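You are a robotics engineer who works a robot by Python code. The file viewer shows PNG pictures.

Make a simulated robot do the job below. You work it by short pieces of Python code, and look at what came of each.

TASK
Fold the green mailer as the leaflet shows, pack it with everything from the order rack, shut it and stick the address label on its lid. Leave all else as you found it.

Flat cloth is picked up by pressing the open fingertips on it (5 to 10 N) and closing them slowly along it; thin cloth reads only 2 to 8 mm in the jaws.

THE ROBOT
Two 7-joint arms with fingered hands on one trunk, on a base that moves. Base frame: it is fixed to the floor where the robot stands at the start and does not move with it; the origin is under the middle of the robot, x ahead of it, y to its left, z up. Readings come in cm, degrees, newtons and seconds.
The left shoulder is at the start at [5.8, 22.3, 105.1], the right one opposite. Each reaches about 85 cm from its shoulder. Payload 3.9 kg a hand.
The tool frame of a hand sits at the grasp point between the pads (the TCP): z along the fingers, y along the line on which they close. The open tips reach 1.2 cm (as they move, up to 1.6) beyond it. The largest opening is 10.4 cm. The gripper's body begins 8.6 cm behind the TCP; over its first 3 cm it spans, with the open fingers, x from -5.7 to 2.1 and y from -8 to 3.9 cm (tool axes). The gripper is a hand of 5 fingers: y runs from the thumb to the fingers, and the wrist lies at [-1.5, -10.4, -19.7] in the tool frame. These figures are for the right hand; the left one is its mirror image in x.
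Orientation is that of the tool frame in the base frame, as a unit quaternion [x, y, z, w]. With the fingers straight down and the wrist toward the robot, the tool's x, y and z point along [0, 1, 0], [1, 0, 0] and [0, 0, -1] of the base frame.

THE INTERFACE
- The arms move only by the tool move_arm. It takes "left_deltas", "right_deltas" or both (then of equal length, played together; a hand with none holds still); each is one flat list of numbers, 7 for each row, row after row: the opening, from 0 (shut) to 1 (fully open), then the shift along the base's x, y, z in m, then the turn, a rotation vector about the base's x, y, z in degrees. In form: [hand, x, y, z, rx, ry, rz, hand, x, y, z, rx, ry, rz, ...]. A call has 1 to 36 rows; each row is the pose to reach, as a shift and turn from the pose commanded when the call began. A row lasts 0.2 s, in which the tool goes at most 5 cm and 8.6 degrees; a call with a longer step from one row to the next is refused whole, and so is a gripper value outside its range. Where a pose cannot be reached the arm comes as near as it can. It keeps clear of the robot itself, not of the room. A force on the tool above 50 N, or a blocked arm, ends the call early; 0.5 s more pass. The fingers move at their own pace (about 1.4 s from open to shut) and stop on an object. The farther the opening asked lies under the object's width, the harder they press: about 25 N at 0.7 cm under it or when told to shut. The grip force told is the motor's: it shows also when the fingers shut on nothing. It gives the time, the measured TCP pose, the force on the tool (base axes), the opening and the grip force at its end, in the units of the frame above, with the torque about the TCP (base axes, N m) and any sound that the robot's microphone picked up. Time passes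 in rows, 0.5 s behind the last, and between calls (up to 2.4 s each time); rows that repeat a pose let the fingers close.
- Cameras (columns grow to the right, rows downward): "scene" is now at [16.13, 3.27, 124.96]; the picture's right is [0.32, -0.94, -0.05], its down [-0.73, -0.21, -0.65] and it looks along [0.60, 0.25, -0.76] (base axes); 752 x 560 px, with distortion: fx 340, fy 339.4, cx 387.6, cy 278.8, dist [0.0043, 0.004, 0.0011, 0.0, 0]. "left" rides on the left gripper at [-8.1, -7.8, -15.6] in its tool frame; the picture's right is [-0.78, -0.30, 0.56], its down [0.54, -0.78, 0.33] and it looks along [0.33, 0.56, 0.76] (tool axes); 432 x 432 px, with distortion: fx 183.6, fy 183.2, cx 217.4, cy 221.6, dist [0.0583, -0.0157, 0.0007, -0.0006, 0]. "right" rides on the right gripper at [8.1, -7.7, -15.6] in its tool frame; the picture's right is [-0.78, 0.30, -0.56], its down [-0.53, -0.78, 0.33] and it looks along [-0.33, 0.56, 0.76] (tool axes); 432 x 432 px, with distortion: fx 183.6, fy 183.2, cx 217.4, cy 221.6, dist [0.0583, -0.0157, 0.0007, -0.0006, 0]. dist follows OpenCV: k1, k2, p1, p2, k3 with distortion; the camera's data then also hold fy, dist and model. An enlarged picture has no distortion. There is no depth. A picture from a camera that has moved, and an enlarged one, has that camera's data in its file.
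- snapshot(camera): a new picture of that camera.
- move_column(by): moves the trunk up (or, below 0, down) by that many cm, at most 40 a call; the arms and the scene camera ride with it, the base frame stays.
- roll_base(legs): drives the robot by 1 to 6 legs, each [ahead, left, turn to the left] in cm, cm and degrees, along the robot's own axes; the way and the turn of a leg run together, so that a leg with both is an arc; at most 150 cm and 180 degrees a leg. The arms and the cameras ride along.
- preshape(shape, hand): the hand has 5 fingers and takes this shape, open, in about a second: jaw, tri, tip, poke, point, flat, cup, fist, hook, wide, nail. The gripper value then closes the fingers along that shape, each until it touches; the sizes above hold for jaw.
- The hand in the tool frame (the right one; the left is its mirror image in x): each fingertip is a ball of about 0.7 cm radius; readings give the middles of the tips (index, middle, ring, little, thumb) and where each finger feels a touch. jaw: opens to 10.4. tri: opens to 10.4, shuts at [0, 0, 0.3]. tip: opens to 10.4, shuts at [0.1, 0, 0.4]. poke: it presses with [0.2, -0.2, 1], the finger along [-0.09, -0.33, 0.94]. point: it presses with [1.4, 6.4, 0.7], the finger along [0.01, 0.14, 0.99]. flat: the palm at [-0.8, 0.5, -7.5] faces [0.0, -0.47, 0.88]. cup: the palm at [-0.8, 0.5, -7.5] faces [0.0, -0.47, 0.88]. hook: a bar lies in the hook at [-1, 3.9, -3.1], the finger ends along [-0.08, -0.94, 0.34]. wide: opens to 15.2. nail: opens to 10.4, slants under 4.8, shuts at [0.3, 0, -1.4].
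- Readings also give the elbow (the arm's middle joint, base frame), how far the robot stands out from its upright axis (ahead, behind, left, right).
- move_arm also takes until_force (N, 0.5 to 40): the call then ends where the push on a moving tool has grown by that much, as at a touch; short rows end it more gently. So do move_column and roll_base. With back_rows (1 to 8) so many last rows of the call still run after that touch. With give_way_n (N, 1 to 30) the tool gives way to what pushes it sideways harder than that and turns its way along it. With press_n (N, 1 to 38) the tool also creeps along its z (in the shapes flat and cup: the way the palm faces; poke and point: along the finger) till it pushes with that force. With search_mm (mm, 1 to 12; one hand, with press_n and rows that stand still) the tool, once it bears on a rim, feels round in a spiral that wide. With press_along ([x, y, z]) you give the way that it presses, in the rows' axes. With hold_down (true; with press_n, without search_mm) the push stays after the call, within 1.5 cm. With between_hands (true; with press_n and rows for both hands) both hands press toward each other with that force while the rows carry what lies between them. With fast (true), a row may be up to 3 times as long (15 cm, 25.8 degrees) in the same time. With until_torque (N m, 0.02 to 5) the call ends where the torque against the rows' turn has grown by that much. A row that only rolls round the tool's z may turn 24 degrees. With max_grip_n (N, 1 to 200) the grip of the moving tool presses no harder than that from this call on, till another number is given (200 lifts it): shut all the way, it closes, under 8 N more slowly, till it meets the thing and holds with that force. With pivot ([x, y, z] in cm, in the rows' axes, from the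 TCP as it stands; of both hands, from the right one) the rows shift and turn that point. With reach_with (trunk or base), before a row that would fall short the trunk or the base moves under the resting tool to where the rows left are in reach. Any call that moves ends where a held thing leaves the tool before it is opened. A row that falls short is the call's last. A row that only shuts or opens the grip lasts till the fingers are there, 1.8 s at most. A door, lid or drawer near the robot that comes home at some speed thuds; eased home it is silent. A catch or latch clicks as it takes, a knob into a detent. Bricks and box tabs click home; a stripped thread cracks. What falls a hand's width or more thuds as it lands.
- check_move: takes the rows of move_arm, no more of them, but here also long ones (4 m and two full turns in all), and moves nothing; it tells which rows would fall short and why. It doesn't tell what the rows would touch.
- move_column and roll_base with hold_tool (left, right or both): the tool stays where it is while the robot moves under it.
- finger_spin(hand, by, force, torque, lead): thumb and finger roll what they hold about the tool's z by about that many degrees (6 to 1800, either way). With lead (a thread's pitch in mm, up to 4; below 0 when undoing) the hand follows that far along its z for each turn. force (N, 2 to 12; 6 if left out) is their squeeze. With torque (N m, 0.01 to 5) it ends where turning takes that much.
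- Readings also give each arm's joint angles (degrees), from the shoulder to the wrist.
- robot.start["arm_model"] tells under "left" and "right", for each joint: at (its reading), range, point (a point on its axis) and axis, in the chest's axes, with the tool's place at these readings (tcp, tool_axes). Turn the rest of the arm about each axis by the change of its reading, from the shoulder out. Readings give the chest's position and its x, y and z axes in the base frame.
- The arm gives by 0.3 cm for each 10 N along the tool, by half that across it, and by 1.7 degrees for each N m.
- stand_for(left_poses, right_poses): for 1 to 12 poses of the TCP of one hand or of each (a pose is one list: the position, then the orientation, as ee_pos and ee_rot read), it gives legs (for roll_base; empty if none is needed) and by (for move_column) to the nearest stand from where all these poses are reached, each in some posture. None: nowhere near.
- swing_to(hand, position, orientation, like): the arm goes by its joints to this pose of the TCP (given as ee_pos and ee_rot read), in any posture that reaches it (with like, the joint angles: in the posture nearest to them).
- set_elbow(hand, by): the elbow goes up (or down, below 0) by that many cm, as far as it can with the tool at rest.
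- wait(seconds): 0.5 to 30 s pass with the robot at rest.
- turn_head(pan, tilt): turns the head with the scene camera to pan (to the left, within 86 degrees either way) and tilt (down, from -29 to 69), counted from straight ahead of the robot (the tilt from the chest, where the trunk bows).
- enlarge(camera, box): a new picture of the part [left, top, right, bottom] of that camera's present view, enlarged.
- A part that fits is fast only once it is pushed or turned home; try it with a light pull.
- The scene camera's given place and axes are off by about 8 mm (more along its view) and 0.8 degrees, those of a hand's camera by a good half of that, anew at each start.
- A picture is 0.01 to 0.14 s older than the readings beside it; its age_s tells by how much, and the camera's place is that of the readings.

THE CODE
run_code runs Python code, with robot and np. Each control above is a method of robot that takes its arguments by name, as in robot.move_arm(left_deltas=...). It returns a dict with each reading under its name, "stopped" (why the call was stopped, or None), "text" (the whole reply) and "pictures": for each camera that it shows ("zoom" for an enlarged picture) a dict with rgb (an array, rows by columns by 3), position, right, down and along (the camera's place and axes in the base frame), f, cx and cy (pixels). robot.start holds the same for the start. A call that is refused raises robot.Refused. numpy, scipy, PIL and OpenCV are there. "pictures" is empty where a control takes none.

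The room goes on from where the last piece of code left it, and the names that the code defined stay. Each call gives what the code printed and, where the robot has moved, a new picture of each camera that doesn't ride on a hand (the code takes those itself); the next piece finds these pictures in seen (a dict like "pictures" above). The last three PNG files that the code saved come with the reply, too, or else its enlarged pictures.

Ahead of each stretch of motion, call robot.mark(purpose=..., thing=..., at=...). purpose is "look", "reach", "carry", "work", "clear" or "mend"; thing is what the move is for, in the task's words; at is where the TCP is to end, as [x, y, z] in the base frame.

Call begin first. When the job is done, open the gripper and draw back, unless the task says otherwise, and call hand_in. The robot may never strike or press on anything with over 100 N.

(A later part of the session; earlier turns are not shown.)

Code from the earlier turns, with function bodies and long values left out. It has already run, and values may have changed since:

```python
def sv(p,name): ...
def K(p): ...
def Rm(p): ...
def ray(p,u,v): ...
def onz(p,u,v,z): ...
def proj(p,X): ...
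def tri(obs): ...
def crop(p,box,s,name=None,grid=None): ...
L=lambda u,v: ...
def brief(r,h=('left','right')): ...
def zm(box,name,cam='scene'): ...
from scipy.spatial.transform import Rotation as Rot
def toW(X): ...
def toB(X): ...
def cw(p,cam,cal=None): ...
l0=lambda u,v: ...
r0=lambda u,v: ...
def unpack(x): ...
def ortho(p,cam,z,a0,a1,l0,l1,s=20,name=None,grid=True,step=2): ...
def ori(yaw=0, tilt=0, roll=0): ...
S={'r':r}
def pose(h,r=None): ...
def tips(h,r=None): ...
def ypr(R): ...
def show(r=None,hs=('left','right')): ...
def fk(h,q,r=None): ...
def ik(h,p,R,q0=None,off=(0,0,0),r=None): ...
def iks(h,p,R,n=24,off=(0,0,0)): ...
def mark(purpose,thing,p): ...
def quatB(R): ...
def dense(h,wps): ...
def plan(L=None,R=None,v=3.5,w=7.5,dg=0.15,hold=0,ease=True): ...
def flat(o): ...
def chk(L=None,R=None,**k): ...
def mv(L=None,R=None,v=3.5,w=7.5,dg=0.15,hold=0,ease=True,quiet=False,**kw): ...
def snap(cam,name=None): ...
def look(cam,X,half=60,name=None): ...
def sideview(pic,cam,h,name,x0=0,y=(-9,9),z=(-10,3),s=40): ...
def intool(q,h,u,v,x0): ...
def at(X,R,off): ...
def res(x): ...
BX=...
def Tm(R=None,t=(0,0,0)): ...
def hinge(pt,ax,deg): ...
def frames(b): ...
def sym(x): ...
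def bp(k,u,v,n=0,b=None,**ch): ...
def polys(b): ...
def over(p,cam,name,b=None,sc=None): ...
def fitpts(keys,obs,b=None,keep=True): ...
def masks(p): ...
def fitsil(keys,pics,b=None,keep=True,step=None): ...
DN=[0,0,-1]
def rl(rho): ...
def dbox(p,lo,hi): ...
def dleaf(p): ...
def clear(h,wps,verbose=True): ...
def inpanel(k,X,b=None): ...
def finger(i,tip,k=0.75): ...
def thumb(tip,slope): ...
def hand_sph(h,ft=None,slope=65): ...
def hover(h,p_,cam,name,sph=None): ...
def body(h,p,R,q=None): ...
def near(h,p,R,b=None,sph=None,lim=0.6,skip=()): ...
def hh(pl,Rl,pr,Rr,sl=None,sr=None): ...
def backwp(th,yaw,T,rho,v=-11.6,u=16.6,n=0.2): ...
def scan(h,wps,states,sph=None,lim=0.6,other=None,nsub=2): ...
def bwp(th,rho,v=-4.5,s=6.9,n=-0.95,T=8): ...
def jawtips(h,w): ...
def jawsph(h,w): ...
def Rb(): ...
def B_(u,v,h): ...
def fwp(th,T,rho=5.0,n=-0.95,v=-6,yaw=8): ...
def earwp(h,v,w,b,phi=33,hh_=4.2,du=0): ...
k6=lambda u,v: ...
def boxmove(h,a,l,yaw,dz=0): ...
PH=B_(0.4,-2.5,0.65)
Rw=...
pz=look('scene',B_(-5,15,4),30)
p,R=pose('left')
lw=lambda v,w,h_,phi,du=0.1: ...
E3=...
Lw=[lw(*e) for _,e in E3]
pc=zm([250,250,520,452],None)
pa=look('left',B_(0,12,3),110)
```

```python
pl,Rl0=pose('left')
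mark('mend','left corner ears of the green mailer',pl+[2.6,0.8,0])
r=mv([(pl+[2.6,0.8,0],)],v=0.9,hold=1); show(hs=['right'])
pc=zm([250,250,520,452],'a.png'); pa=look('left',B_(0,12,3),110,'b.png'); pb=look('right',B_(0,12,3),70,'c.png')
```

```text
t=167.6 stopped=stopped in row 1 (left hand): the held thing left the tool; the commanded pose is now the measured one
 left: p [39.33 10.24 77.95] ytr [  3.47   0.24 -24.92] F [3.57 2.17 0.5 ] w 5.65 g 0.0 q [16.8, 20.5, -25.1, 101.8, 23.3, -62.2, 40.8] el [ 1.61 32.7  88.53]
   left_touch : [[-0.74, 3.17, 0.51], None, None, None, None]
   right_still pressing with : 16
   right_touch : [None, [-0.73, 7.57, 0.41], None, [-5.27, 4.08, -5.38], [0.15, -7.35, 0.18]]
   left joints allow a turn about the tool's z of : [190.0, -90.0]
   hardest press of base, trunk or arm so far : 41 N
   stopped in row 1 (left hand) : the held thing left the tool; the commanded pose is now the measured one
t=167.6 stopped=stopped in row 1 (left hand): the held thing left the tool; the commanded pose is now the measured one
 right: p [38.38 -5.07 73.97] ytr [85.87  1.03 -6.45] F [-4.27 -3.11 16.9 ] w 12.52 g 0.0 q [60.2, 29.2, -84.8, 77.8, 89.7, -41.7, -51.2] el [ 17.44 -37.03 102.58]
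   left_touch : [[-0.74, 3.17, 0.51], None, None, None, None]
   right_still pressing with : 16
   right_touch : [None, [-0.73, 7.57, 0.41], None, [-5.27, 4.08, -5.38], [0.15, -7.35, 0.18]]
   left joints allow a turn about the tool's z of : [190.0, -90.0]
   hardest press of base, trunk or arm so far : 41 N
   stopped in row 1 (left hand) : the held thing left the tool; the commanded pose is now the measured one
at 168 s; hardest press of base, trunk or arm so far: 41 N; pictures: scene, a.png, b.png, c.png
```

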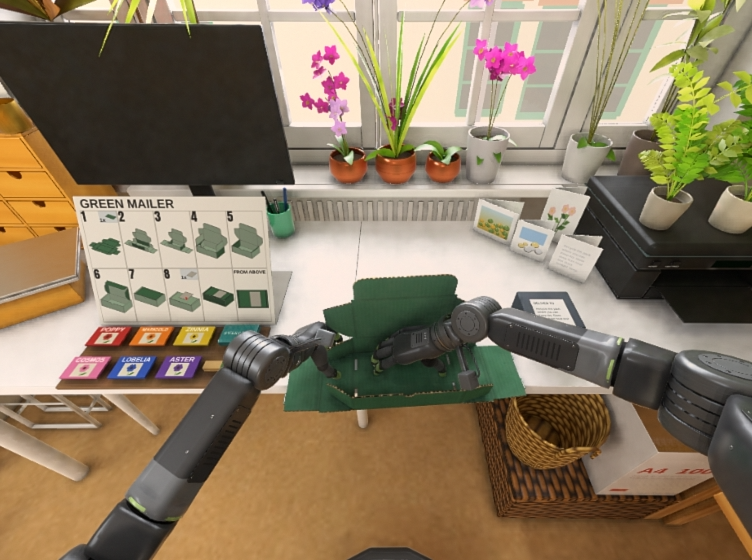

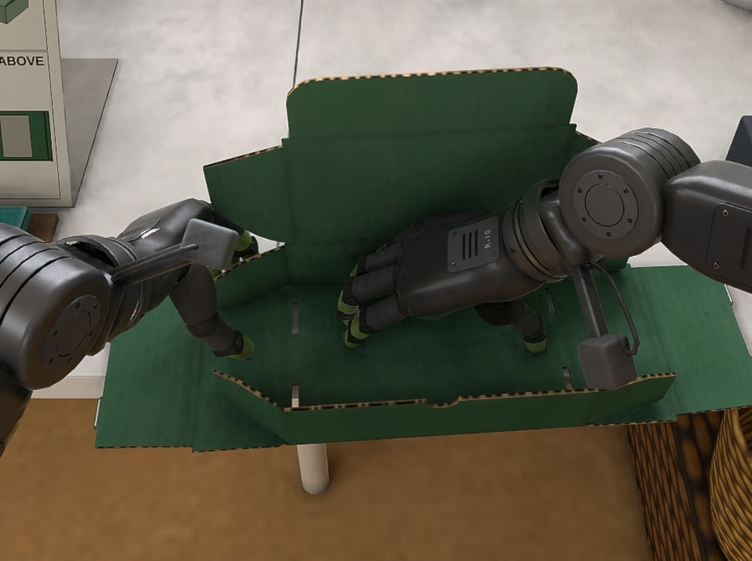

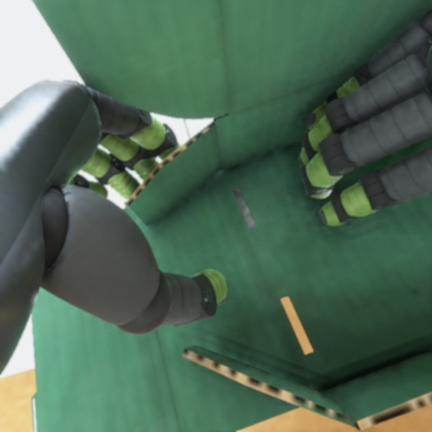

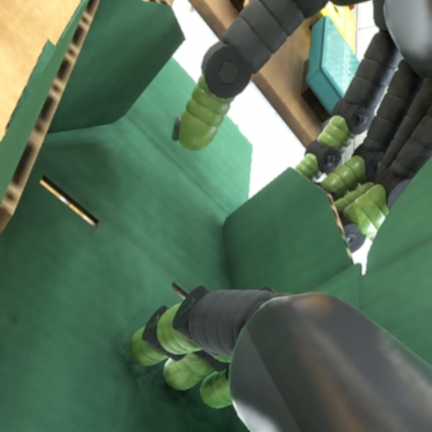

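```python
obs=[(pc,'scene','base',(3.5,10.13),(295,318)),(pc,'scene','base',(3.5,-10.13),(550,303)),(pc,'scene','WL',(23.5,15.28),(203,166)),(pc,'scene','lid',(26.25,9.78),(282,139)),(pc,'scene','lid',(26.25,-9.78),(577,125)),
(pc,'scene','FL',(-11.35,16.7),(214,371)),(pc,'scene','FR',(-11.35,-16.7),(676,374)),(pc,'scene','F',(-12,0),(442,405)),(pc,'scene','F',(-13.15,10.55),(287,408)),(pc,'scene','F',(-13.15,-10.55),(596,389)),(pc,'scene','OL',(-6.85,17.4),(193,450)),(pc,'scene','IL',(-6.08,24.28),(95,446)),
(pa,'left','base',(3.5,10.13),(243,208)),(pa,'left','base',(-3.5,10.13),(297,325)),(pa,'left','FL',(-11.35,16.7),(184,349)),(pa,'left','BL',(11.35,16.7),(129,207)),(pa,'left','B',(13.2,10.55),(219,118)),
(pb,'right','BL',(11.35,16.7),(291,168)),(pb,'right','BL',(7.25,16.7),(225,219)),(pb,'right','base',(-3.5,10.13),(70,201)),(pb,'right','FL',(-11.35,16.7),(184,38))]
fitpts(['a','l','yaw','F','B','lid','FL','FR','BL'],obs,dict(BX,FL=30,BL=25)); over(pc,'scene','a.png'); over(pa,'left','b.png')
pl,Rl0=pose('left')
r=mv([(pl+[2.4,0.8,0],)],v=0.9,hold=1); show(hs=['right'])
pc=zm([250,250,520,452],None); fitsil(['a','l','yaw','B'],[(pc,'scene')],dict(BX,B=87),keep=False);  over(pc,'scene','c.png')
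```

```text
{'a': 37.56, 'l': -3.96, 'yaw': 3.14, 'F': 85.05, 'B': 95.79, 'lid': -0.06, 'FL': 36.92, 'FR': 13.25, 'BL': 17.4} res [ 1. -0.  1.  0.  1.  1.  0. -0.  0. -0.  1. -1. -1.  0. -1. -0. -4. -0.  3. -0. -1.  1.  1.  1.  1. -2. -2. -5. -0. -4. -2. -8. -6.  0. -4.  0. -2.  1. -8.
 -1. -9. -2.]
t=168.9 stopped=None
 left: p [41.3  10.88 77.82] ytr [  3.13  -0.11 -24.92] F [0.15 0.16 0.1 ] w 5.49 g 0.1 q [20.0, 20.4, -24.9, 97.1, 25.9, -61.0, 38.5] el [ 3.49 32.65 89.12]
   right_still pressing with : 16
   right_touch : [None, [-0.67, 7.38, 0.52], None, None, [0.16, -7.1, 0.13]]
   left joints allow a turn about the tool's z of : [150.0, -100.0]
   hardest press of base, trunk or arm so far : 41 N
t=168.9 stopped=None
 right: p [38.47 -4.86 73.91] ytr [85.65  1.15 -6.46] F [-2.61 -0.37 15.5 ] w 12.58 g 0.0 q [60.1, 29.1, -84.8, 77.7, 89.7, -41.5, -51.2] el [ 17.14 -36.91 102.68]
   right_still pressing with : 16
   right_touch : [None, [-0.67, 7.38, 0.52], None, None, [0.16, -7.1, 0.13]]
   left joints allow a turn about the tool's z of : [150.0, -100.0]
   hardest press of base, trunk or arm so far : 41 N
{'a': 37.62, 'l': -3.89, 'yaw': 3.21, 'B': 87.76} 2225
at 169 s; hardest press of base, trunk or arm so far: 41 N; pictures: scene, a.png, b.png, c.png
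```

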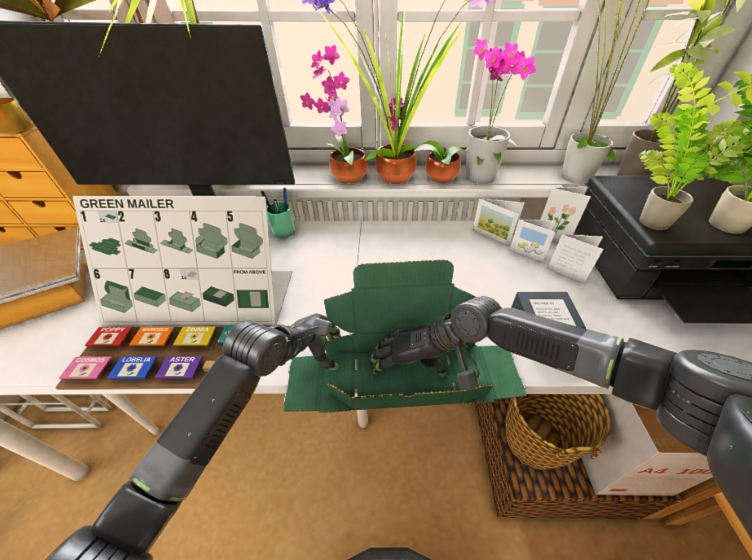

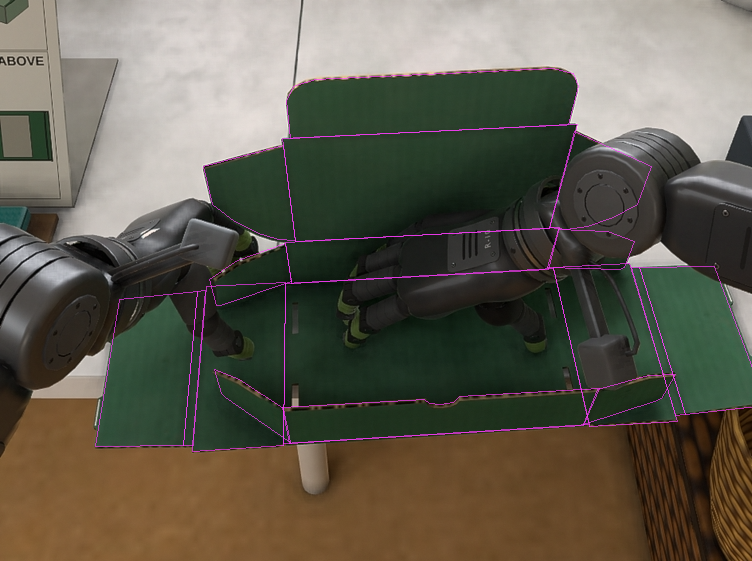

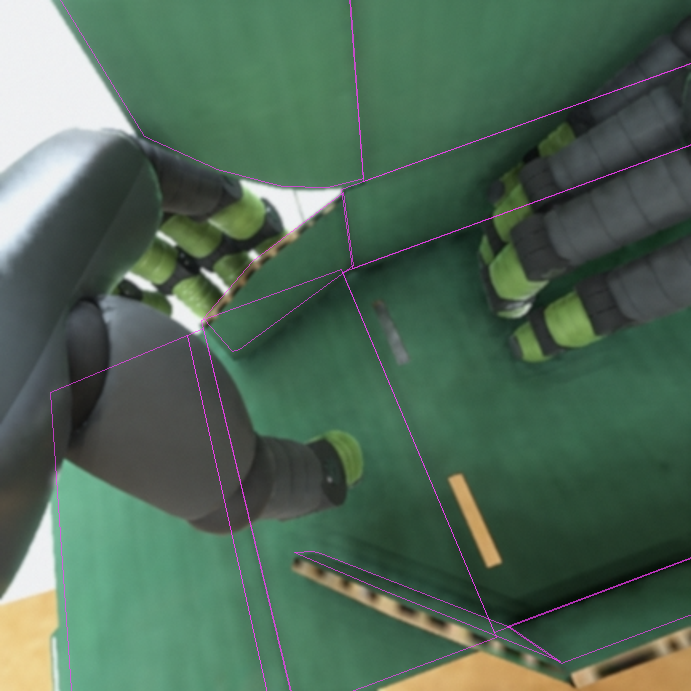

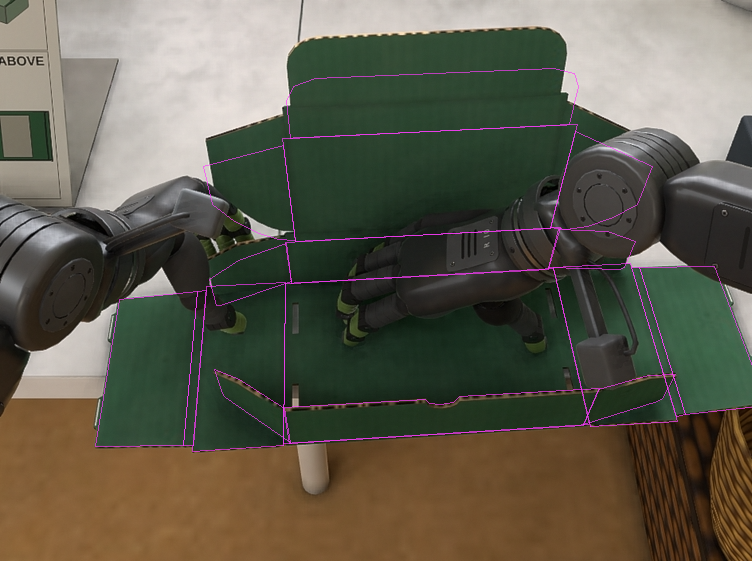

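```python
BX.update(a=37.62,l=-3.89,yaw=3.2,B=87.8,BL=10,FL=37,F=85)
def earball(al,rho=4.4,u0=6.88): a=np.radians(al); return u0-rho*np.sin(a)+0.8*np.cos(a),10.5+rho*np.cos(a)+0.8*np.sin(a)
def epath(h,which,als,w=3.7,phi=25,h_=3.1,rho=4.4):
    out=[]
    for al in als:
        u,v=earball(al,rho); hw=w/2+0.72; du=(u-hw) if which=='B' else -(u-hw)
        out.append(earwp(h,v,w,BX,phi=phi,hh_=h_,du=du))
    return out
als=[2,15,30,45,60,75,90,104,117]
Lw=epath('left','B',als); print([inpanel('base',t).round(1) for t in tips('left')])
scan('left',Lw,[dict(BX,BL=max(10,a)) for a in als],jawsph('left',3.7),lim=0.7,nsub=1,other=pose('right'))
pr,Rr0=pose('right'); print(near('right',pr,Rr0,dict(BX,B=95.8),lim=1.0),'|',near('right',pr+[0.9,0,0],Rr0,dict(BX,B=88),lim=1.0))
```

```text
[array([ 8. , 13.8,  4. ]), array([ 7.9, 15.4,  3.3]), array([ 8., 17.,  3.]), array([ 8.2, 18.9,  3.4]), array([ 1. , 14.4,  3.9])]
1.0 [41.7 11.7 77. ] [ 18  19 -23  97  20 -61  44]  (7.3, 'palm', 'table') (7.3, 'thumbtip', 'middle2') | indextip/BL:0.6out middletip/BL:0.7out
2.0 [40.7 11.7 77. ] [ 16  19 -23  99  19 -61  44]  (7.3, 'palm', 'table') (7.4, 'thumbtip', 'middle2') | indextip/BL:-0.0out middletip/BL:0.2out index/BL:0.4out
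3.0 [39.5 11.4 77. ] [ 15  19 -23 102  18 -62  45]  (7.3, 'palm', 'table') (7.2, 'thumbtip', 'index2') | indextip/BL:-0.1out index/BL:0.4out middletip/BL:0.6out
4.0 [38.5 10.8 77. ] [ 13  19 -24 104  17 -62  46]  (7.3, 'palm', 'table') (6.7, 'indextip', 'middle2') | indextip/BL:-0.1out index/BL:0.3out thumb/FL:0.6in
5.0 [37.7  9.9 77. ] [ 12  18 -24 105  15 -63  47]  (7.3, 'palm', 'table') (5.8, 'indextip', 'middle2') | indextip/BL:-0.1out thumb/FL:0.3in index/BL:0.3out
6.0 [37.1  8.9 77. ] [ 12  17 -25 106  13 -64  48]  (7.3, 'palm', 'table') (4.8, 'indextip', 'middle2') | indextip/BL:-0.1out thumb/FL:0.0in index/BL:0.2out
7.0 [36.8  7.8 77. ] [ 11  16 -26 106  11 -64  49]  (7.3, 'palm', 'table') (3.7, 'indextip', 'middle2') | indextip/BL:-0.1out index/BL:0.1out thumb/FL:0.3in
8.0 [36.8  6.7 77. ] [ 12  14 -27 106  10 -64  49]  (7.3, 'palm', 'table') (2.6, 'indextip', 'middle2') | indextip/BL:-0.1out index/BL:-0.0out
9.0 [37.1  5.7 77. ] [ 12  13 -27 105   9 -65  50]  (7.3, 'palm', 'table') (1.6, 'indextip', 'middle2') | index/BL:-0.2out indextip/BL:-0.1out
thumbtip/base:-0.1in indextip/base:0.1in middletip/base:0.1in little/B:0.1in littletip/B:0.1in little/lid:0.1in thumbtip/table:0.1 palm/lid:0.2in indextip/table:0.3 middletip/table:0.3 wrist/WR:0.4in thumb/base:0.5in ringtip/base:0.6in index/base:0.7in middle/base:0.7in thumb/table:0.7 ringtip/table:0.8 wrist/lid:0.9in index/table:0.9 middle/table:0.9 | little/B:-0.3in littletip/B:-0.3in thumbtip/base:-0.1in indextip/base:0.1in middletip/base:0.1in little/lid:0.1in thumbtip/table:0.1 indextip/table:0.3 middletip/table:0.3 thumb/base:0.5in palm/lid:0.5in ringtip/base:0.6in index/base:0.7in middle/base:0.7in ringtip/B:0.7in thumb/table:0.7 ring/B:0.8in ringtip/table:0.8 index/table:0.9 middle/table:0.9
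at 169 s; hardest press of base, trunk or arm so far: 41 N; pictures: none, as the robot has not moved
```

```python
mark('work','hold the base panel down',pr+[0.8,-0.5,0])
r=mv(R=[(pr+[0.85,-0.5,0],)],v=0.3,ease=False,press_n=16,press_along=DN,hold_down=True)
Lw=epath('left','B',[0,15,30,45,60],phi=20,h_=3.2)
mark('work','fold the back left ear in',Lw[-1][0])
r=mv(Lw[:1],v=1,dg=0.06,hold=1,quiet=True)
r=mv(Lw[1:],v=0.7,hold=1,until_force=8); show(hs=['right'])
pc=zm([250,250,520,452],None); pa=look('left',B_(0,12,3),110); BX.update(BL=58); over(pc,'scene','a.png'); over(pa,'left','b.png'); over(look('right',B_(0,12,3),70),'right','c.png')
```

```text
t=170.3 stopped=None
 right: p [39.04 -5.24 74.04] ytr [85.51  0.73 -6.19] F [-6.11  2.24 15.7 ] w 12.51 g 0.1 q [60.4, 28.6, -84.2, 75.8, 90.8, -42.4, -52.4] el [ 17.52 -36.69 102.79]
   right_still pressing with : 16
   right_touch : [None, [-0.64, 7.32, 0.48], None, None, [0.6, -7.23, 0.1]]
   right joints allow a turn about the tool's z of : [190.0, -90.0]
   hardest press of base, trunk or arm so far : 41 N
t=175.0 stopped=None
 left: p [37.68  9.6  77.35] ytr [  9.81   0.07 -20.01] F [0.83 0.69 0.9 ] w 3.63 g 0.0 q [14.3, 16.9, -26.8, 105.8, 9.7, -68.7, 48.3] el [ 0.73 30.59 87.47]
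   left_touch : [[-0.97, 2.07, 0.58], None, None, None, None]
   right_still pressing with : 16
   right_touch : [None, [-0.66, 7.35, 0.53], None, [-4.76, 6.82, -2.63], [0.15, -7.19, 0.05]]
   left joints allow a turn about the tool's z of : [210.0, -70.0]
   hardest press of base, trunk or arm so far : 41 N
t=175.0 stopped=None
 right: p [39.22 -5.32 74.09] ytr [85.32  1.29 -6.47] F [-3.24  1.38 15.5 ] w 12.48 g 0.0 q [60.2, 28.7, -84.0, 75.8, 90.8, -42.1, -52.7] el [ 17.62 -36.62 102.77]
   left_touch : [[-0.97, 2.07, 0.58], None, None, None, None]
   right_still pressing with : 16
   right_touch : [None, [-0.66, 7.35, 0.53], None, [-4.76, 6.82, -2.63], [0.15, -7.19, 0.05]]
   left joints allow a turn about the tool's z of : [210.0, -70.0]
   hardest press of base, trunk or arm so far : 41 N
at 175 s; hardest press of base, trunk or arm so far: 41 N; pictures: scene, a.png, b.png, c.png
```

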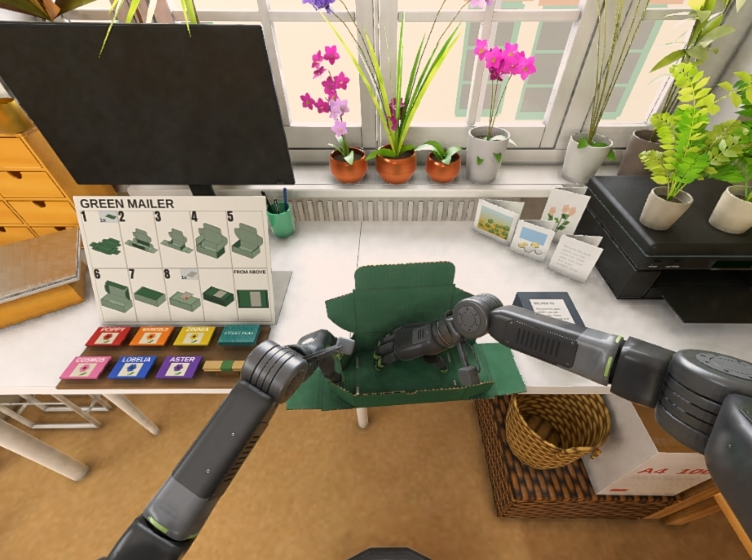

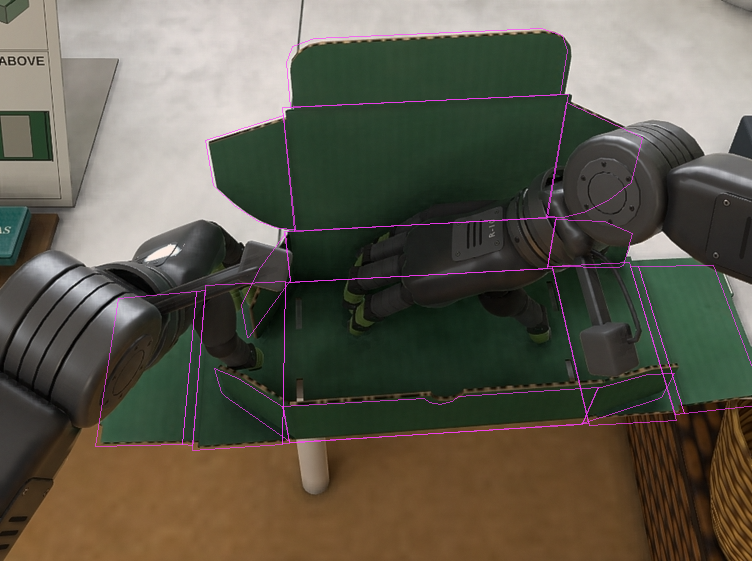

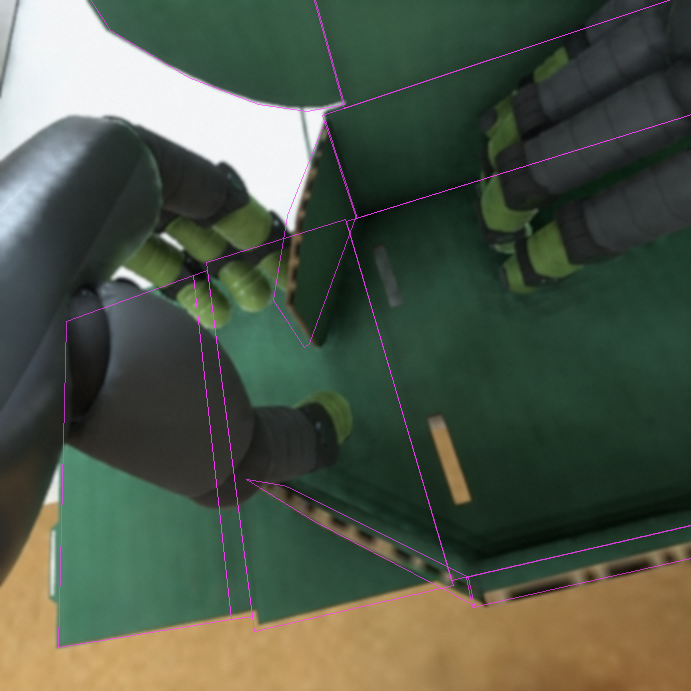

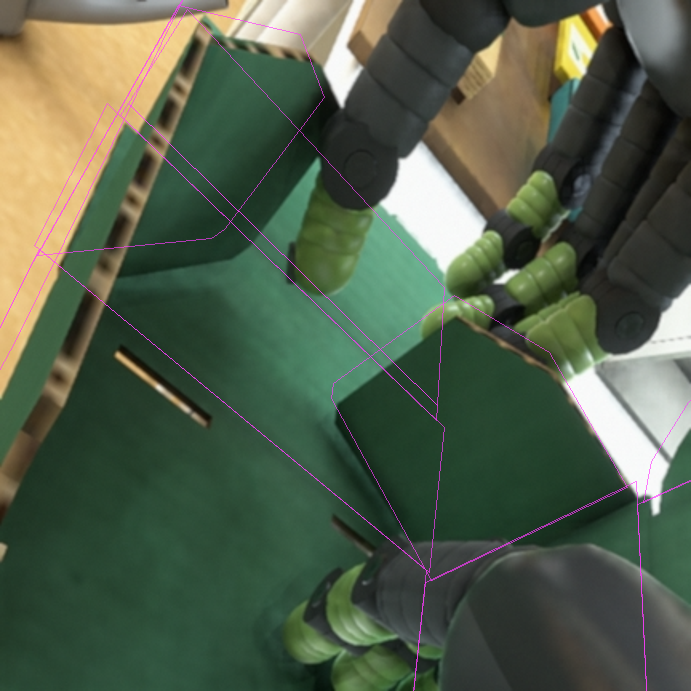

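```python
fitsil(['a','l','yaw','B'],[(pc,'scene')],dict(BX,a=37.95))
a1=[75,90,104,115]; a2=[22,37,52,67,82,96,110,123]
W1=epath('left','B',a1,phi=20,h_=3.2); W2=epath('left','F',a2,phi=22,h_=3.2,rho=4.3)
ew=lambda v,du,phi=20,h_=3.2:earwp('left',v,3.7,BX,phi=phi,hh_=h_,du=du)
Wm=[ew(13,0.8),ew(17.3,0),ew(17.5,-3.9),ew(15.6,-3.9)]
Lw=W1+Wm+W2
st=[dict(BX,BL=a) for a in a1]+[dict(BX,BL=79)]*4+[dict(BX,BL=max(79,a),FL=max(37,a)) for a in a2]
scan('left',Lw,st,jawsph('left',3.7),lim=0.5,nsub=1,other=pose('right'))
```

```text
{'a': 38.16, 'l': -4.18, 'yaw': 3.76, 'B': 90.09} 3093
1.0 [37.5  8.6 77.1] [ 14  15 -28 105   8 -69  49]  (8.0, 'palm', 'table') (5.0, 'indextip', 'middle2') | indextip/BL:-0.1out index/BL:0.2out thumb/FL:0.3in
2.0 [37.3  7.5 77.1] [ 14  14 -29 105   6 -69  50]  (8.0, 'palm', 'table') (3.9, 'indextip', 'middle2') | indextip/BL:-0.1out index/BL:0.0out
3.0 [37.3  6.4 77.1] [ 15  13 -29 105   5 -70  51]  (8.0, 'palm', 'table') (2.9, 'indextip', 'middle2') | index/BL:-0.1out indextip/BL:-0.1out
4.0 [37.5  5.6 77.1] [ 15  12 -30 104   4 -70  51]  (8.0, 'palm', 'table') (2.0, 'indextip', 'middle2') | index/BL:-0.3out indextip/BL:-0.2out
5.0 [38.   9.2 77.1] [ 15  16 -27 104   9 -68  49]  (8.0, 'palm', 'table') (5.7, 'indextip', 'middle2') | 
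6.0 [37.  13.5 77.1] [ 12  22 -23 108  14 -67  47]  (6.7, 'palm', 'rack') (9.9, 'indextip', 'middle2') | 
7.0 [33.1 13.4 77.1] [  6  23 -23 115  12 -68  49]  (6.8, 'palm', 'rack') (10.4, 'indextip', 'index2') | 
8.0 [33.2 11.5 77.1] [  7  21 -25 114   9 -69  49]  (8.0, 'palm', 'table') (8.5, 'indextip', 'index2') | 
9.0 [33.7 10.7 77.1] [  7  20 -25 113  10 -67  50]  (7.8, 'palm', 'table') (7.7, 'indextip', 'index2') | 
10.0 [34.8 10.4 77.1] [  9  19 -25 111  11 -67  49]  (7.7, 'palm', 'table') (7.1, 'indextip', 'index2') | thumbtip/FL:-0.2out thumb/FL:0.1out
11.0 [35.8  9.9 77.1] [ 10  18 -26 109  10 -67  49]  (7.7, 'palm', 'table') (6.4, 'indextip', 'index2') | thumbtip/FL:-0.1out thumb/FL:0.2out
12.0 [36.6  9.1 77.1] [ 12  17 -26 107  10 -67  49]  (7.7, 'palm', 'table') (5.6, 'indextip', 'middle2') | thumbtip/FL:-0.1out thumb/FL:0.1out
13.0 [37.1  8.1 77.1] [ 13  15 -27 106   9 -67  49]  (7.7, 'palm', 'table') (4.5, 'indextip', 'middle2') | thumbtip/FL:-0.1out indextip/BL:-0.1out thumb/FL:0.1out index/BL:0.1out
14.0 [37.4  7.  77.1] [ 14  14 -28 105   7 -67  50]  (7.7, 'palm', 'table') (3.5, 'indextip', 'middle2') | thumbtip/FL:-0.1out indextip/BL:-0.1out index/BL:-0.0out thumb/FL:0.1out
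15.0 [37.5  6.  77.1] [ 14  12 -29 104   6 -68  50]  (7.7, 'palm', 'table') (2.4, 'indextip', 'middle2') | index/BL:-0.2out indextip/BL:-0.2out thumbtip/FL:-0.1out thumb/FL:-0.0out
16.0 [37.2  5.  77.1] [ 14  11 -30 104   5 -68  51]  (7.7, 'palm', 'table') (1.5, 'indextip', 'middle2') | index/BL:-0.2out thumb/FL:-0.1out thumbtip/FL:-0.0out indextip/BL:0.1out
at 175 s; hardest press of base, trunk or arm so far: 41 N; pictures: none, as the robot has not moved
```

```python
mark('work','fold the left corner ears in',W2[-1][0])
W2=epath('left','F',[22,37,52,67,82,96,110,121],phi=24,h_=3.2,rho=4.3)
r=mv(W1+Wm+W2,v=[0.8]*4+[2,2.5,2,1.2]+[0.8]*8,hold=1); show(hs=['right'])
pc=zm([250,250,520,452],None); pa=look('left',B_(0,12,3),110); BX.update(BL=120,FL=120); over(pc,'scene','a.png'); over(pa,'left','b.png'); over(look('right',B_(0,12,3),70),'right','c.png')
```

```text
t=180.6 stopped=None
 left: p [37.25  5.28 77.16] ytr [  9.76   0.18 -23.94] F [-0.88  2.66  0.6 ] w 3.71 g 0.0 q [13.5, 11.9, -28.5, 104.4, 6.6, -66.4, 50.5] el [ 0.11 27.89 87.06]
   left_touch : [[-1.08, 3.26, 0.62], None, None, None, [-0.41, -3.43, 0.56]]
   right_still pressing with : 16
   right_touch : [None, [-0.66, 7.27, 0.51], None, None, [0.16, -7.22, 0.14]]
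   left joints allow a turn about the tool's z of : [220.0, -50.0]
   hardest press of base, trunk or arm so far : 41 N
t=180.6 stopped=None
 right: p [39.26 -5.35 74.05] ytr [85.43  1.28 -6.48] F [-1.44  0.43 16.7 ] w 12.6 g 0.0 q [60.0, 28.7, -83.9, 75.6, 91.1, -42.1, -53.2] el [ 17.24 -36.8  102.42]
   left_touch : [[-1.08, 3.26, 0.62], None, None, None, [-0.41, -3.43, 0.56]]
   right_still pressing with : 16
   right_touch : [None, [-0.66, 7.27, 0.51], None, None, [0.16, -7.22, 0.14]]
   left joints allow a turn about the tool's z of : [220.0, -50.0]
   hardest press of base, trunk or arm so far : 41 N
at 181 s; hardest press of base, trunk or arm so far: 41 N; pictures: scene, a.png, b.png, c.png
```

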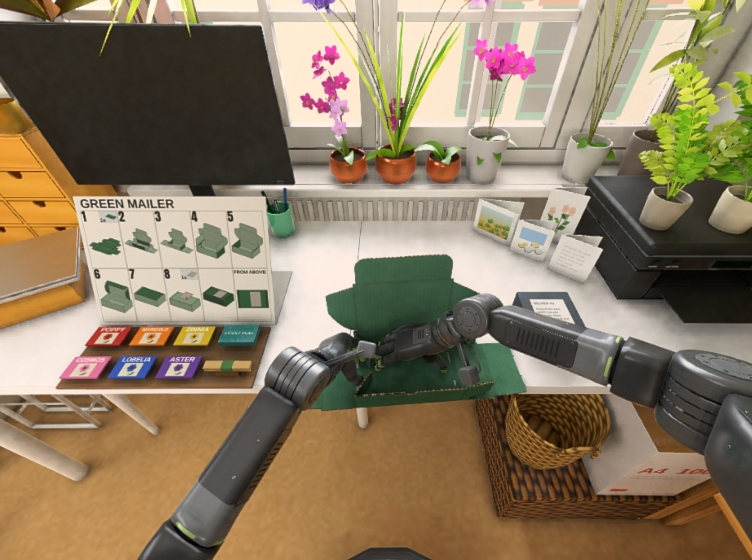

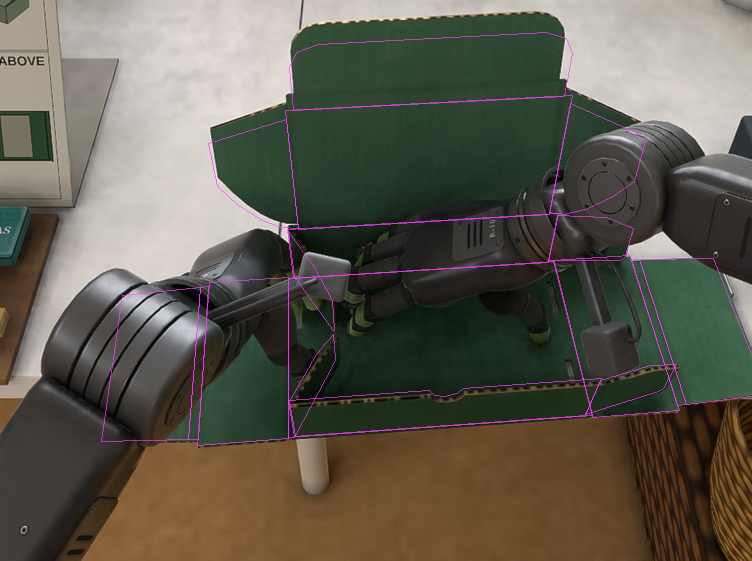

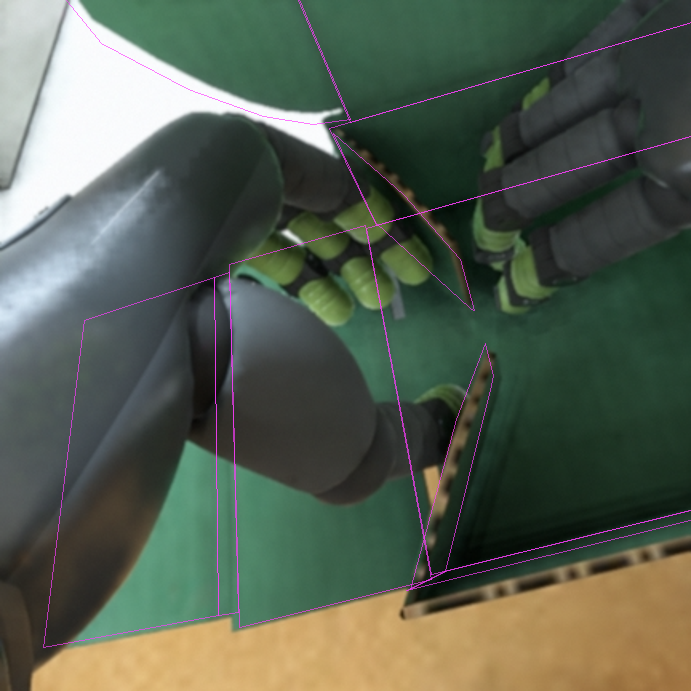

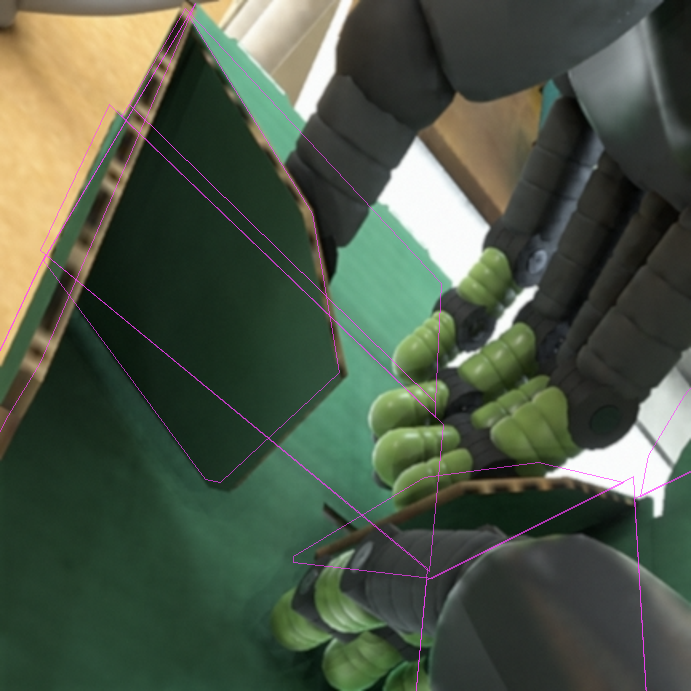

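```python
BX.update(BL=83,FL=83,B=86,F=84)
def swp(h,side,top,rho,T,yaw=0,n=-0.9,u=-4.9,roll=0,w=9):
    s_=1 if h=='left' else -1; k='L' if s_>0 else 'R'
    R=Rb()*Rot.from_rotvec([s_*roll,0,0],degrees=True)*ori(s_*yaw,T); t=jawtips(h,w)[4]
    return (at(bp('I'+k,u,s_*(18.1+rho),n,**{'O'+k:side,'S'+k:top/2,'I'+k:top/2}),R,t),R,w/15.2)
def sst(h,side,top):
    k='L' if h=='left' else 'R'; e=max(BX['B'+k],min(90,side))
    return dict(BX,**{'O'+k:side,'S'+k:top/2,'I'+k:top/2,'B'+k:e,'F'+k:e})
RH=Rb()*rl(4)*ori(88); PH=B_(0.6,-6.3,0.4); sh=jawsph('right',12.6); print(near('right',PH,RH,BX,sh,1.5))
A=[ew(14,0),ew(17,-5,h_=7,phi=15),(B_(-9,22,6),Rb()*ori(0,30),0.5),swp('left',0,0,5.2,50,n=-2.0,u=-8.6),swp('left',0,0,5.2,50,n=-2.2)]
scan('left',A,[BX]*5,jawsph('left',7),lim=0.8)
S1=[(15,0,5.3,50,0,-1.3),(30,0,5.3,50),(45,0,5.3,50),(60,0,5.3,48),(75,0,5.3,46),(90,0,5.2,44)]
S2=[(90,20,5.0,42),(90,45,4.7,40),(90,70,4.4,38),(90,95,4.2,36),(90,115,4.1,35)]
scan('left',[swp('left',*x) for x in S1+S2],[sst('left',*x[:2]) for x in S1+S2],jawsph('left',9),lim=0.8,nsub=1,other=(PH,RH))
```

```text
indextip/base:0.1in middletip/base:0.2in thumbtip/OR:0.2in indextip/table:0.3 middletip/table:0.4 thumbtip/table:0.4 index/base:0.7in ringtip/base:0.7in middle/base:0.8in thumb/OR:0.9in index/table:0.9 ringtip/table:0.9 middle/table:1.0 thumb/table:1.1 ring/base:1.3in little/B:1.3in littletip/B:1.3in wrist/WR:1.4in little/lid:1.5in
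0.5 [37.2  7.7 77.2]   (7.8, 'palm', 'table')  | thumbtip/FL:-0.3out thumb/FL:-0.1out indextip/BL:-0.0out index/BL:0.2out
1.0 [37.2 10.2 77.1] [ 13  17 -26 106  10 -68  48]  (8.0, 'palm', 'table')  | 
1.5 [34.6 11.5 79.1]   (9.8, 'palm', 'rack')  | 
2.0 [32.  12.8 81. ] [  9  22 -25 121   8 -81  49]  (10.9, 'palm', 'rack')  | 
2.5 [29.9 15.  80.3]   (11.7, 'palm', 'rack')  | 
3.0 [27.7 17.2 79.7] [-15  28 -30 127 -39 -52  60]  (13.3, 'palm', 'rack')  | 
3.5 [29.5 17.9 77.8]   (11.3, 'palm', 'rack')  | 
4.0 [31.2 18.7 75.8] [-13  28 -34 105 -86 -42 106]  (9.3, 'palm', 'rack')  | 
4.5 [33.1 18.8 75.7]   (7.8, 'palm', 'rack')  | thumb/IL:0.2out thumbtip/IL:0.5out
5.0 [34.9 19.  75.6] [ -7  26 -33 100 -83 -40 105]  (6.4, 'palm', 'rack')  | thumb/IL:-0.6out thumbtip/IL:0.6out
1.0 [34.9 19.  79.8] [ -2  35 -42 109 -70 -49  98]  (9.3, 'palm', 'rack') (21.4, 'indextip', 'middle2') | thumb/IL:-0.6out thumbtip/IL:0.4out
2.0 [35.  17.8 83.3] [  0  36 -42 115 -64 -52  90]  (12.5, 'palm', 'rack') (20.7, 'thumbtip', 'index2') | thumb/IL:-0.7in thumbtip/IL:-0.0out
3.0 [35.1 16.1 86. ] [  2  34 -43 120 -59 -55  83]  (15.5, 'palm', 'rack') (19.4, 'thumbtip', 'index2') | thumb/IL:-0.7out thumbtip/IL:-0.0out
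4.0 [35.4 13.7 88. ] [  5  31 -45 122 -53 -59  74]  (18.3, 'palm', 'rack') (17.9, 'thumbtip', 'index1') | thumb/IL:-0.6out thumbtip/IL:-0.0out
5.0 [35.7 10.8 89.4] [  9  26 -47 123 -49 -63  67]  (20.4, 'cuff', 'table') (15.7, 'thumbtip', 'index1') | thumb/IL:-0.4out thumbtip/IL:-0.0out
6.0 [36.1  7.6 89.8] [ 12  20 -49 121 -48 -67  62]  (20.9, 'cuff', 'table') (13.3, 'thumbtip', 'index1') | thumb/IL:-0.1out thumbtip/IL:-0.0out
7.0 [36.3  5.7 89.5] [ 13  16 -50 119 -47 -69  60]  (20.8, 'cuff', 'table') (11.7, 'thumbtip', 'index1') | thumbtip/IL:0.0out thumb/IL:0.1out
8.0 [36.6  3.8 88.2] [ 14  13 -51 116 -47 -70  60]  (19.8, 'cuff', 'table') (9.6, 'thumbtip', 'index1') | thumbtip/IL:0.0out thumb/IL:0.4out
9.0 [36.8  2.5 86.4] [ 14  11 -52 112 -46 -69  61]  (18.3, 'cuff', 'table') (7.8, 'thumbtip', 'index1') | thumbtip/IL:-0.0out thumb/IL:0.5out
10.0 [36.9  2.  84.4] [ 14  10 -52 109 -46 -69  62]  (16.6, 'cuff', 'table') (6.6, 'thumbtip', 'index1') | thumbtip/IL:-0.0out thumb/IL:0.6out
11.0 [37.   2.1 82.7] [ 14  11 -52 107 -46 -67  64]  (15.3, 'cuff', 'table') (6.3, 'thumbtip', 'index1') | thumbtip/IL:0.0out thumb/IL:0.5out thumb/F:0.8in
at 181 s; hardest press of base, trunk or arm so far: 41 N; pictures: none, as the robot has not moved
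```

```python
pr,Rr0=pose('right')
mark('reach','left side wall of the green mailer',A[3][0])
r=mv(A[:1],v=1.5,quiet=True)
Rw=[(pr+[-0.2,0,1.2],),(PH+[0,0,1.2],RH),(PH+[0,0,0.3],RH)]
r=mv(A[1:4],Rw,v=[3,3.5,2.5])
mark('work','hold the base panel down',PH)
r=mv(R=[(None,)],hold=3,press_n=18,press_along=DN,hold_down=True)
pc=zm([250,250,520,452],None); pa=look('left',B_(0,12,3),130); pb=look('right',B_(0,12,3),70)
fitsil(['a','l','yaw','B'],[(pc,'scene')]); over(pc,'scene','a.png'); over(pa,'left','b.png'); over(pb,'right','c.png')
```

```text
t=185.0 stopped=None
 left: p [31.37 18.79 76.18] ytr [ 3.7  50.13 -0.14] F [0.5  0.27 0.  ] w 9.24 g 0.0 q [-17.6, 20.3, -24.2, 105.8, -91.9, -32.6, 105.2] el [-16.35  32.17  88.42]
 right: p [ 39.19 -10.51  74.1 ] ytr [91.72  0.4  -4.01] F [-1.31 -1.59  9.1 ] w 12.69 g 0.0 q [59.2, 32.2, -79.8, 71.7, 100.0, -51.6, -68.9] el [ 16.44 -38.49 102.79]
   right_touch : [None, [-0.67, 7.42, 0.39], None, None, [0.11, -7.1, 0.15]]
   left joints allow a turn about the tool's z of : [300.0, -50.0]
   right joints allow a turn about the tool's z of : [200.0, -110.0]
   hardest press of base, trunk or arm so far : 41 N
t=186.0 stopped=None
 right: p [ 39.18 -10.46  74.07] ytr [91.74  0.93 -4.33] F [-1.62 -3.69 19.5 ] w 12.65 g 0.1 q [58.7, 32.2, -79.2, 71.5, 100.5, -51.3, -69.7] el [ 16.3  -38.45 102.51]
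   left_mean force : [0.08, -0.06, 0.18]
   right_mean force : [-0.44, -3.13, 15.51]
   right_still pressing with : 18
   right_touch : [None, [-0.76, 7.39, 0.43], None, None, [-0.02, -7.13, 0.07]]
   right joints allow a turn about the tool's z of : [250.0, -110.0]
   hardest press of base, trunk or arm so far : 41 N
{'a': 38.14, 'l': -4.19, 'yaw': 3.88, 'B': 84.73} 2545
at 186 s; hardest press of base, trunk or arm so far: 41 N; pictures: scene, a.png, b.png, c.png
```

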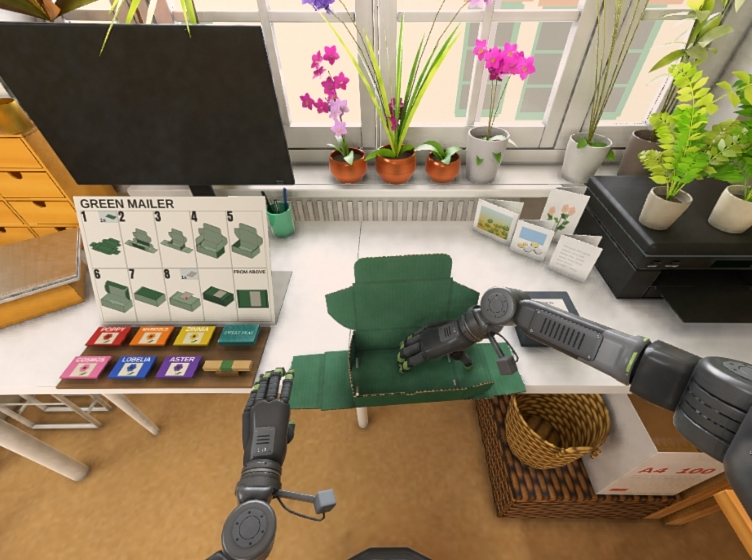

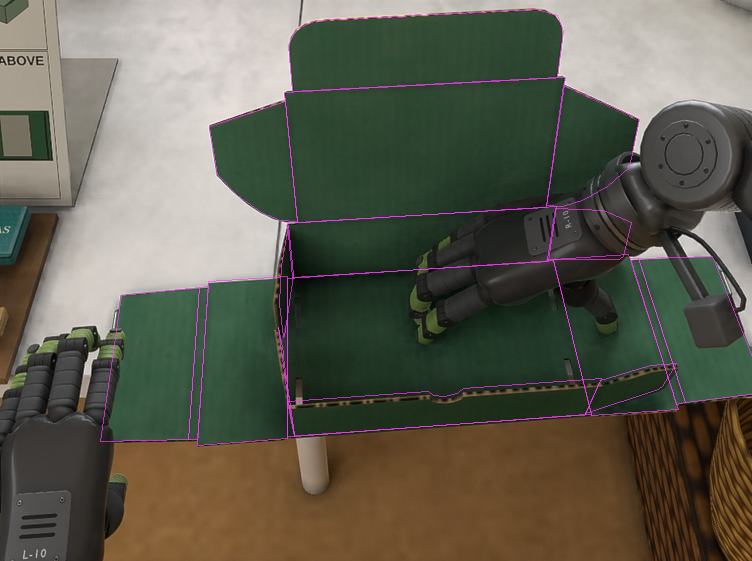

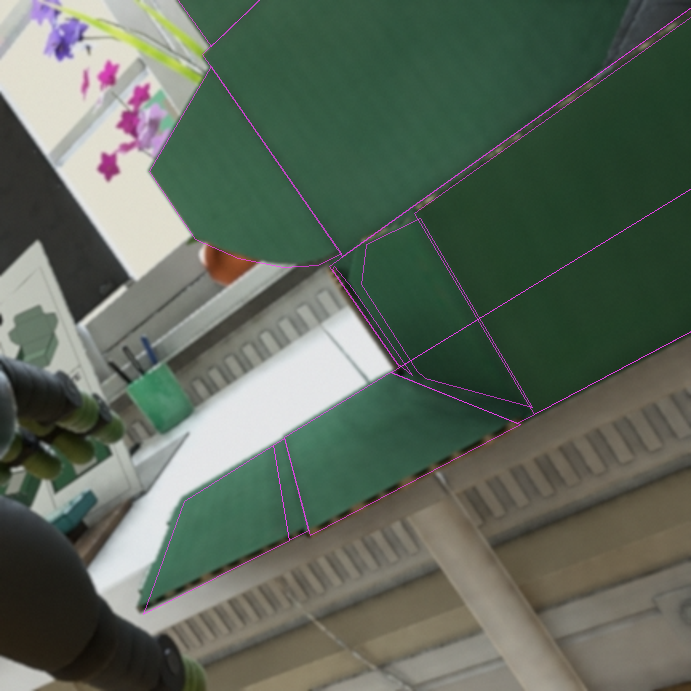

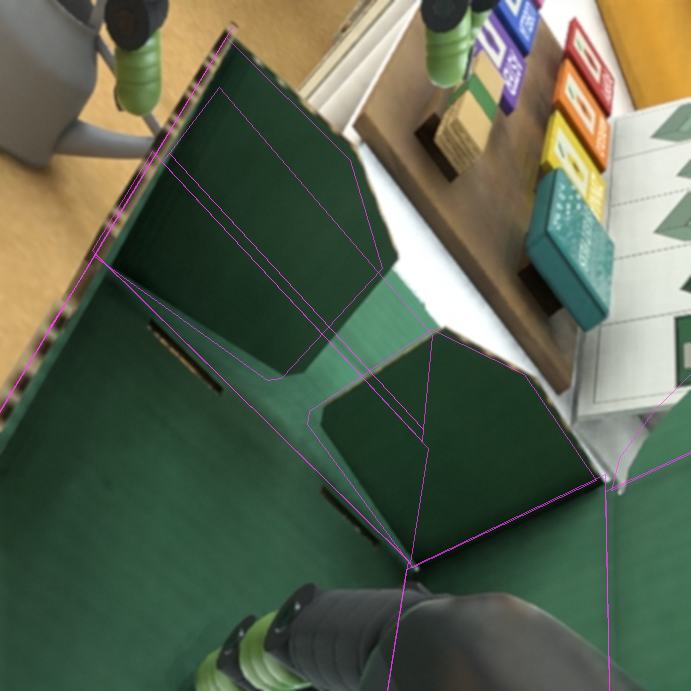

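```python
BX.update(BL=81,FL=81,F=82.5)
Lw=[swp('left',0,0,5.2,50,n=-2.5)]+[swp('left',*x) for x in [(15,0,5.3,50,0,-1.6),(30,0,5.3,50,0,-1.4),(45,0,5.3,50,0,-1.3),(60,0,5.3,48,0,-1.2),(75,0,5.3,46,0,-1.1),(90,0,5.2,44,0,-1.0)]]
mark('work','fold the left side wall up',Lw[-1][0])
r=mv(Lw,v=[1.6,1.5,1.5,1.5,1.5,1.4,1.2],hold=2); show(hs=['right'])
pc=zm([250,240,520,442],None); pa=snap('left'); pb=look('right',B_(0,10,6),90)
BX.update(sst('left',90,0)); over(pc,'scene','a.png'); over(pa,'left','b.png'); over(pb,'right','c.png')
```

```text
t=190.9 stopped=None
 left: p [36.15  7.58 89.56] ytr [ 4.04 44.25  0.05] F [-0.89  1.21  0.1 ] w 9.05 g 0.0 q [3.3, 11.4, -39.3, 121.2, -50.1, -57.7, 53.4] el [-5.8  27.26 85.57]
   left_mean force : [-0.33, 0.61, -0.16]
   left_touch : [None, None, None, None, [-0.69, -5.37, 0.27]]
   right_mean force : [0.03, -3.23, 18.74]
   right_still pressing with : 18
   right_touch : [None, [-0.75, 7.4, 0.55], None, None, [0.19, -7.16, 0.02]]
   left joints allow a turn about the tool's z of : [320.0, -30.0]
   hardest press of base, trunk or arm so far : 41 N
t=190.9 stopped=None
 right: p [ 39.19 -10.54  74.02] ytr [91.75  1.15 -4.36] F [-2.14 -4.37 18.  ] w 12.59 g 0.1 q [58.7, 32.2, -79.2, 71.5, 100.5, -51.4, -69.8] el [ 16.3  -38.45 102.51]
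   left_mean force : [-0.33, 0.61, -0.16]
   left_touch : [None, None, None, None, [-0.69, -5.37, 0.27]]
   right_mean force : [0.03, -3.23, 18.74]
   right_still pressing with : 18
   right_touch : [None, [-0.75, 7.4, 0.55], None, None, [0.19, -7.16, 0.02]]
   left joints allow a turn about the tool's z of : [320.0, -30.0]
   hardest press of base, trunk or arm so far : 41 N
at 191 s; hardest press of base, trunk or arm so far: 41 N; pictures: scene, a.png, b.png, c.png
```

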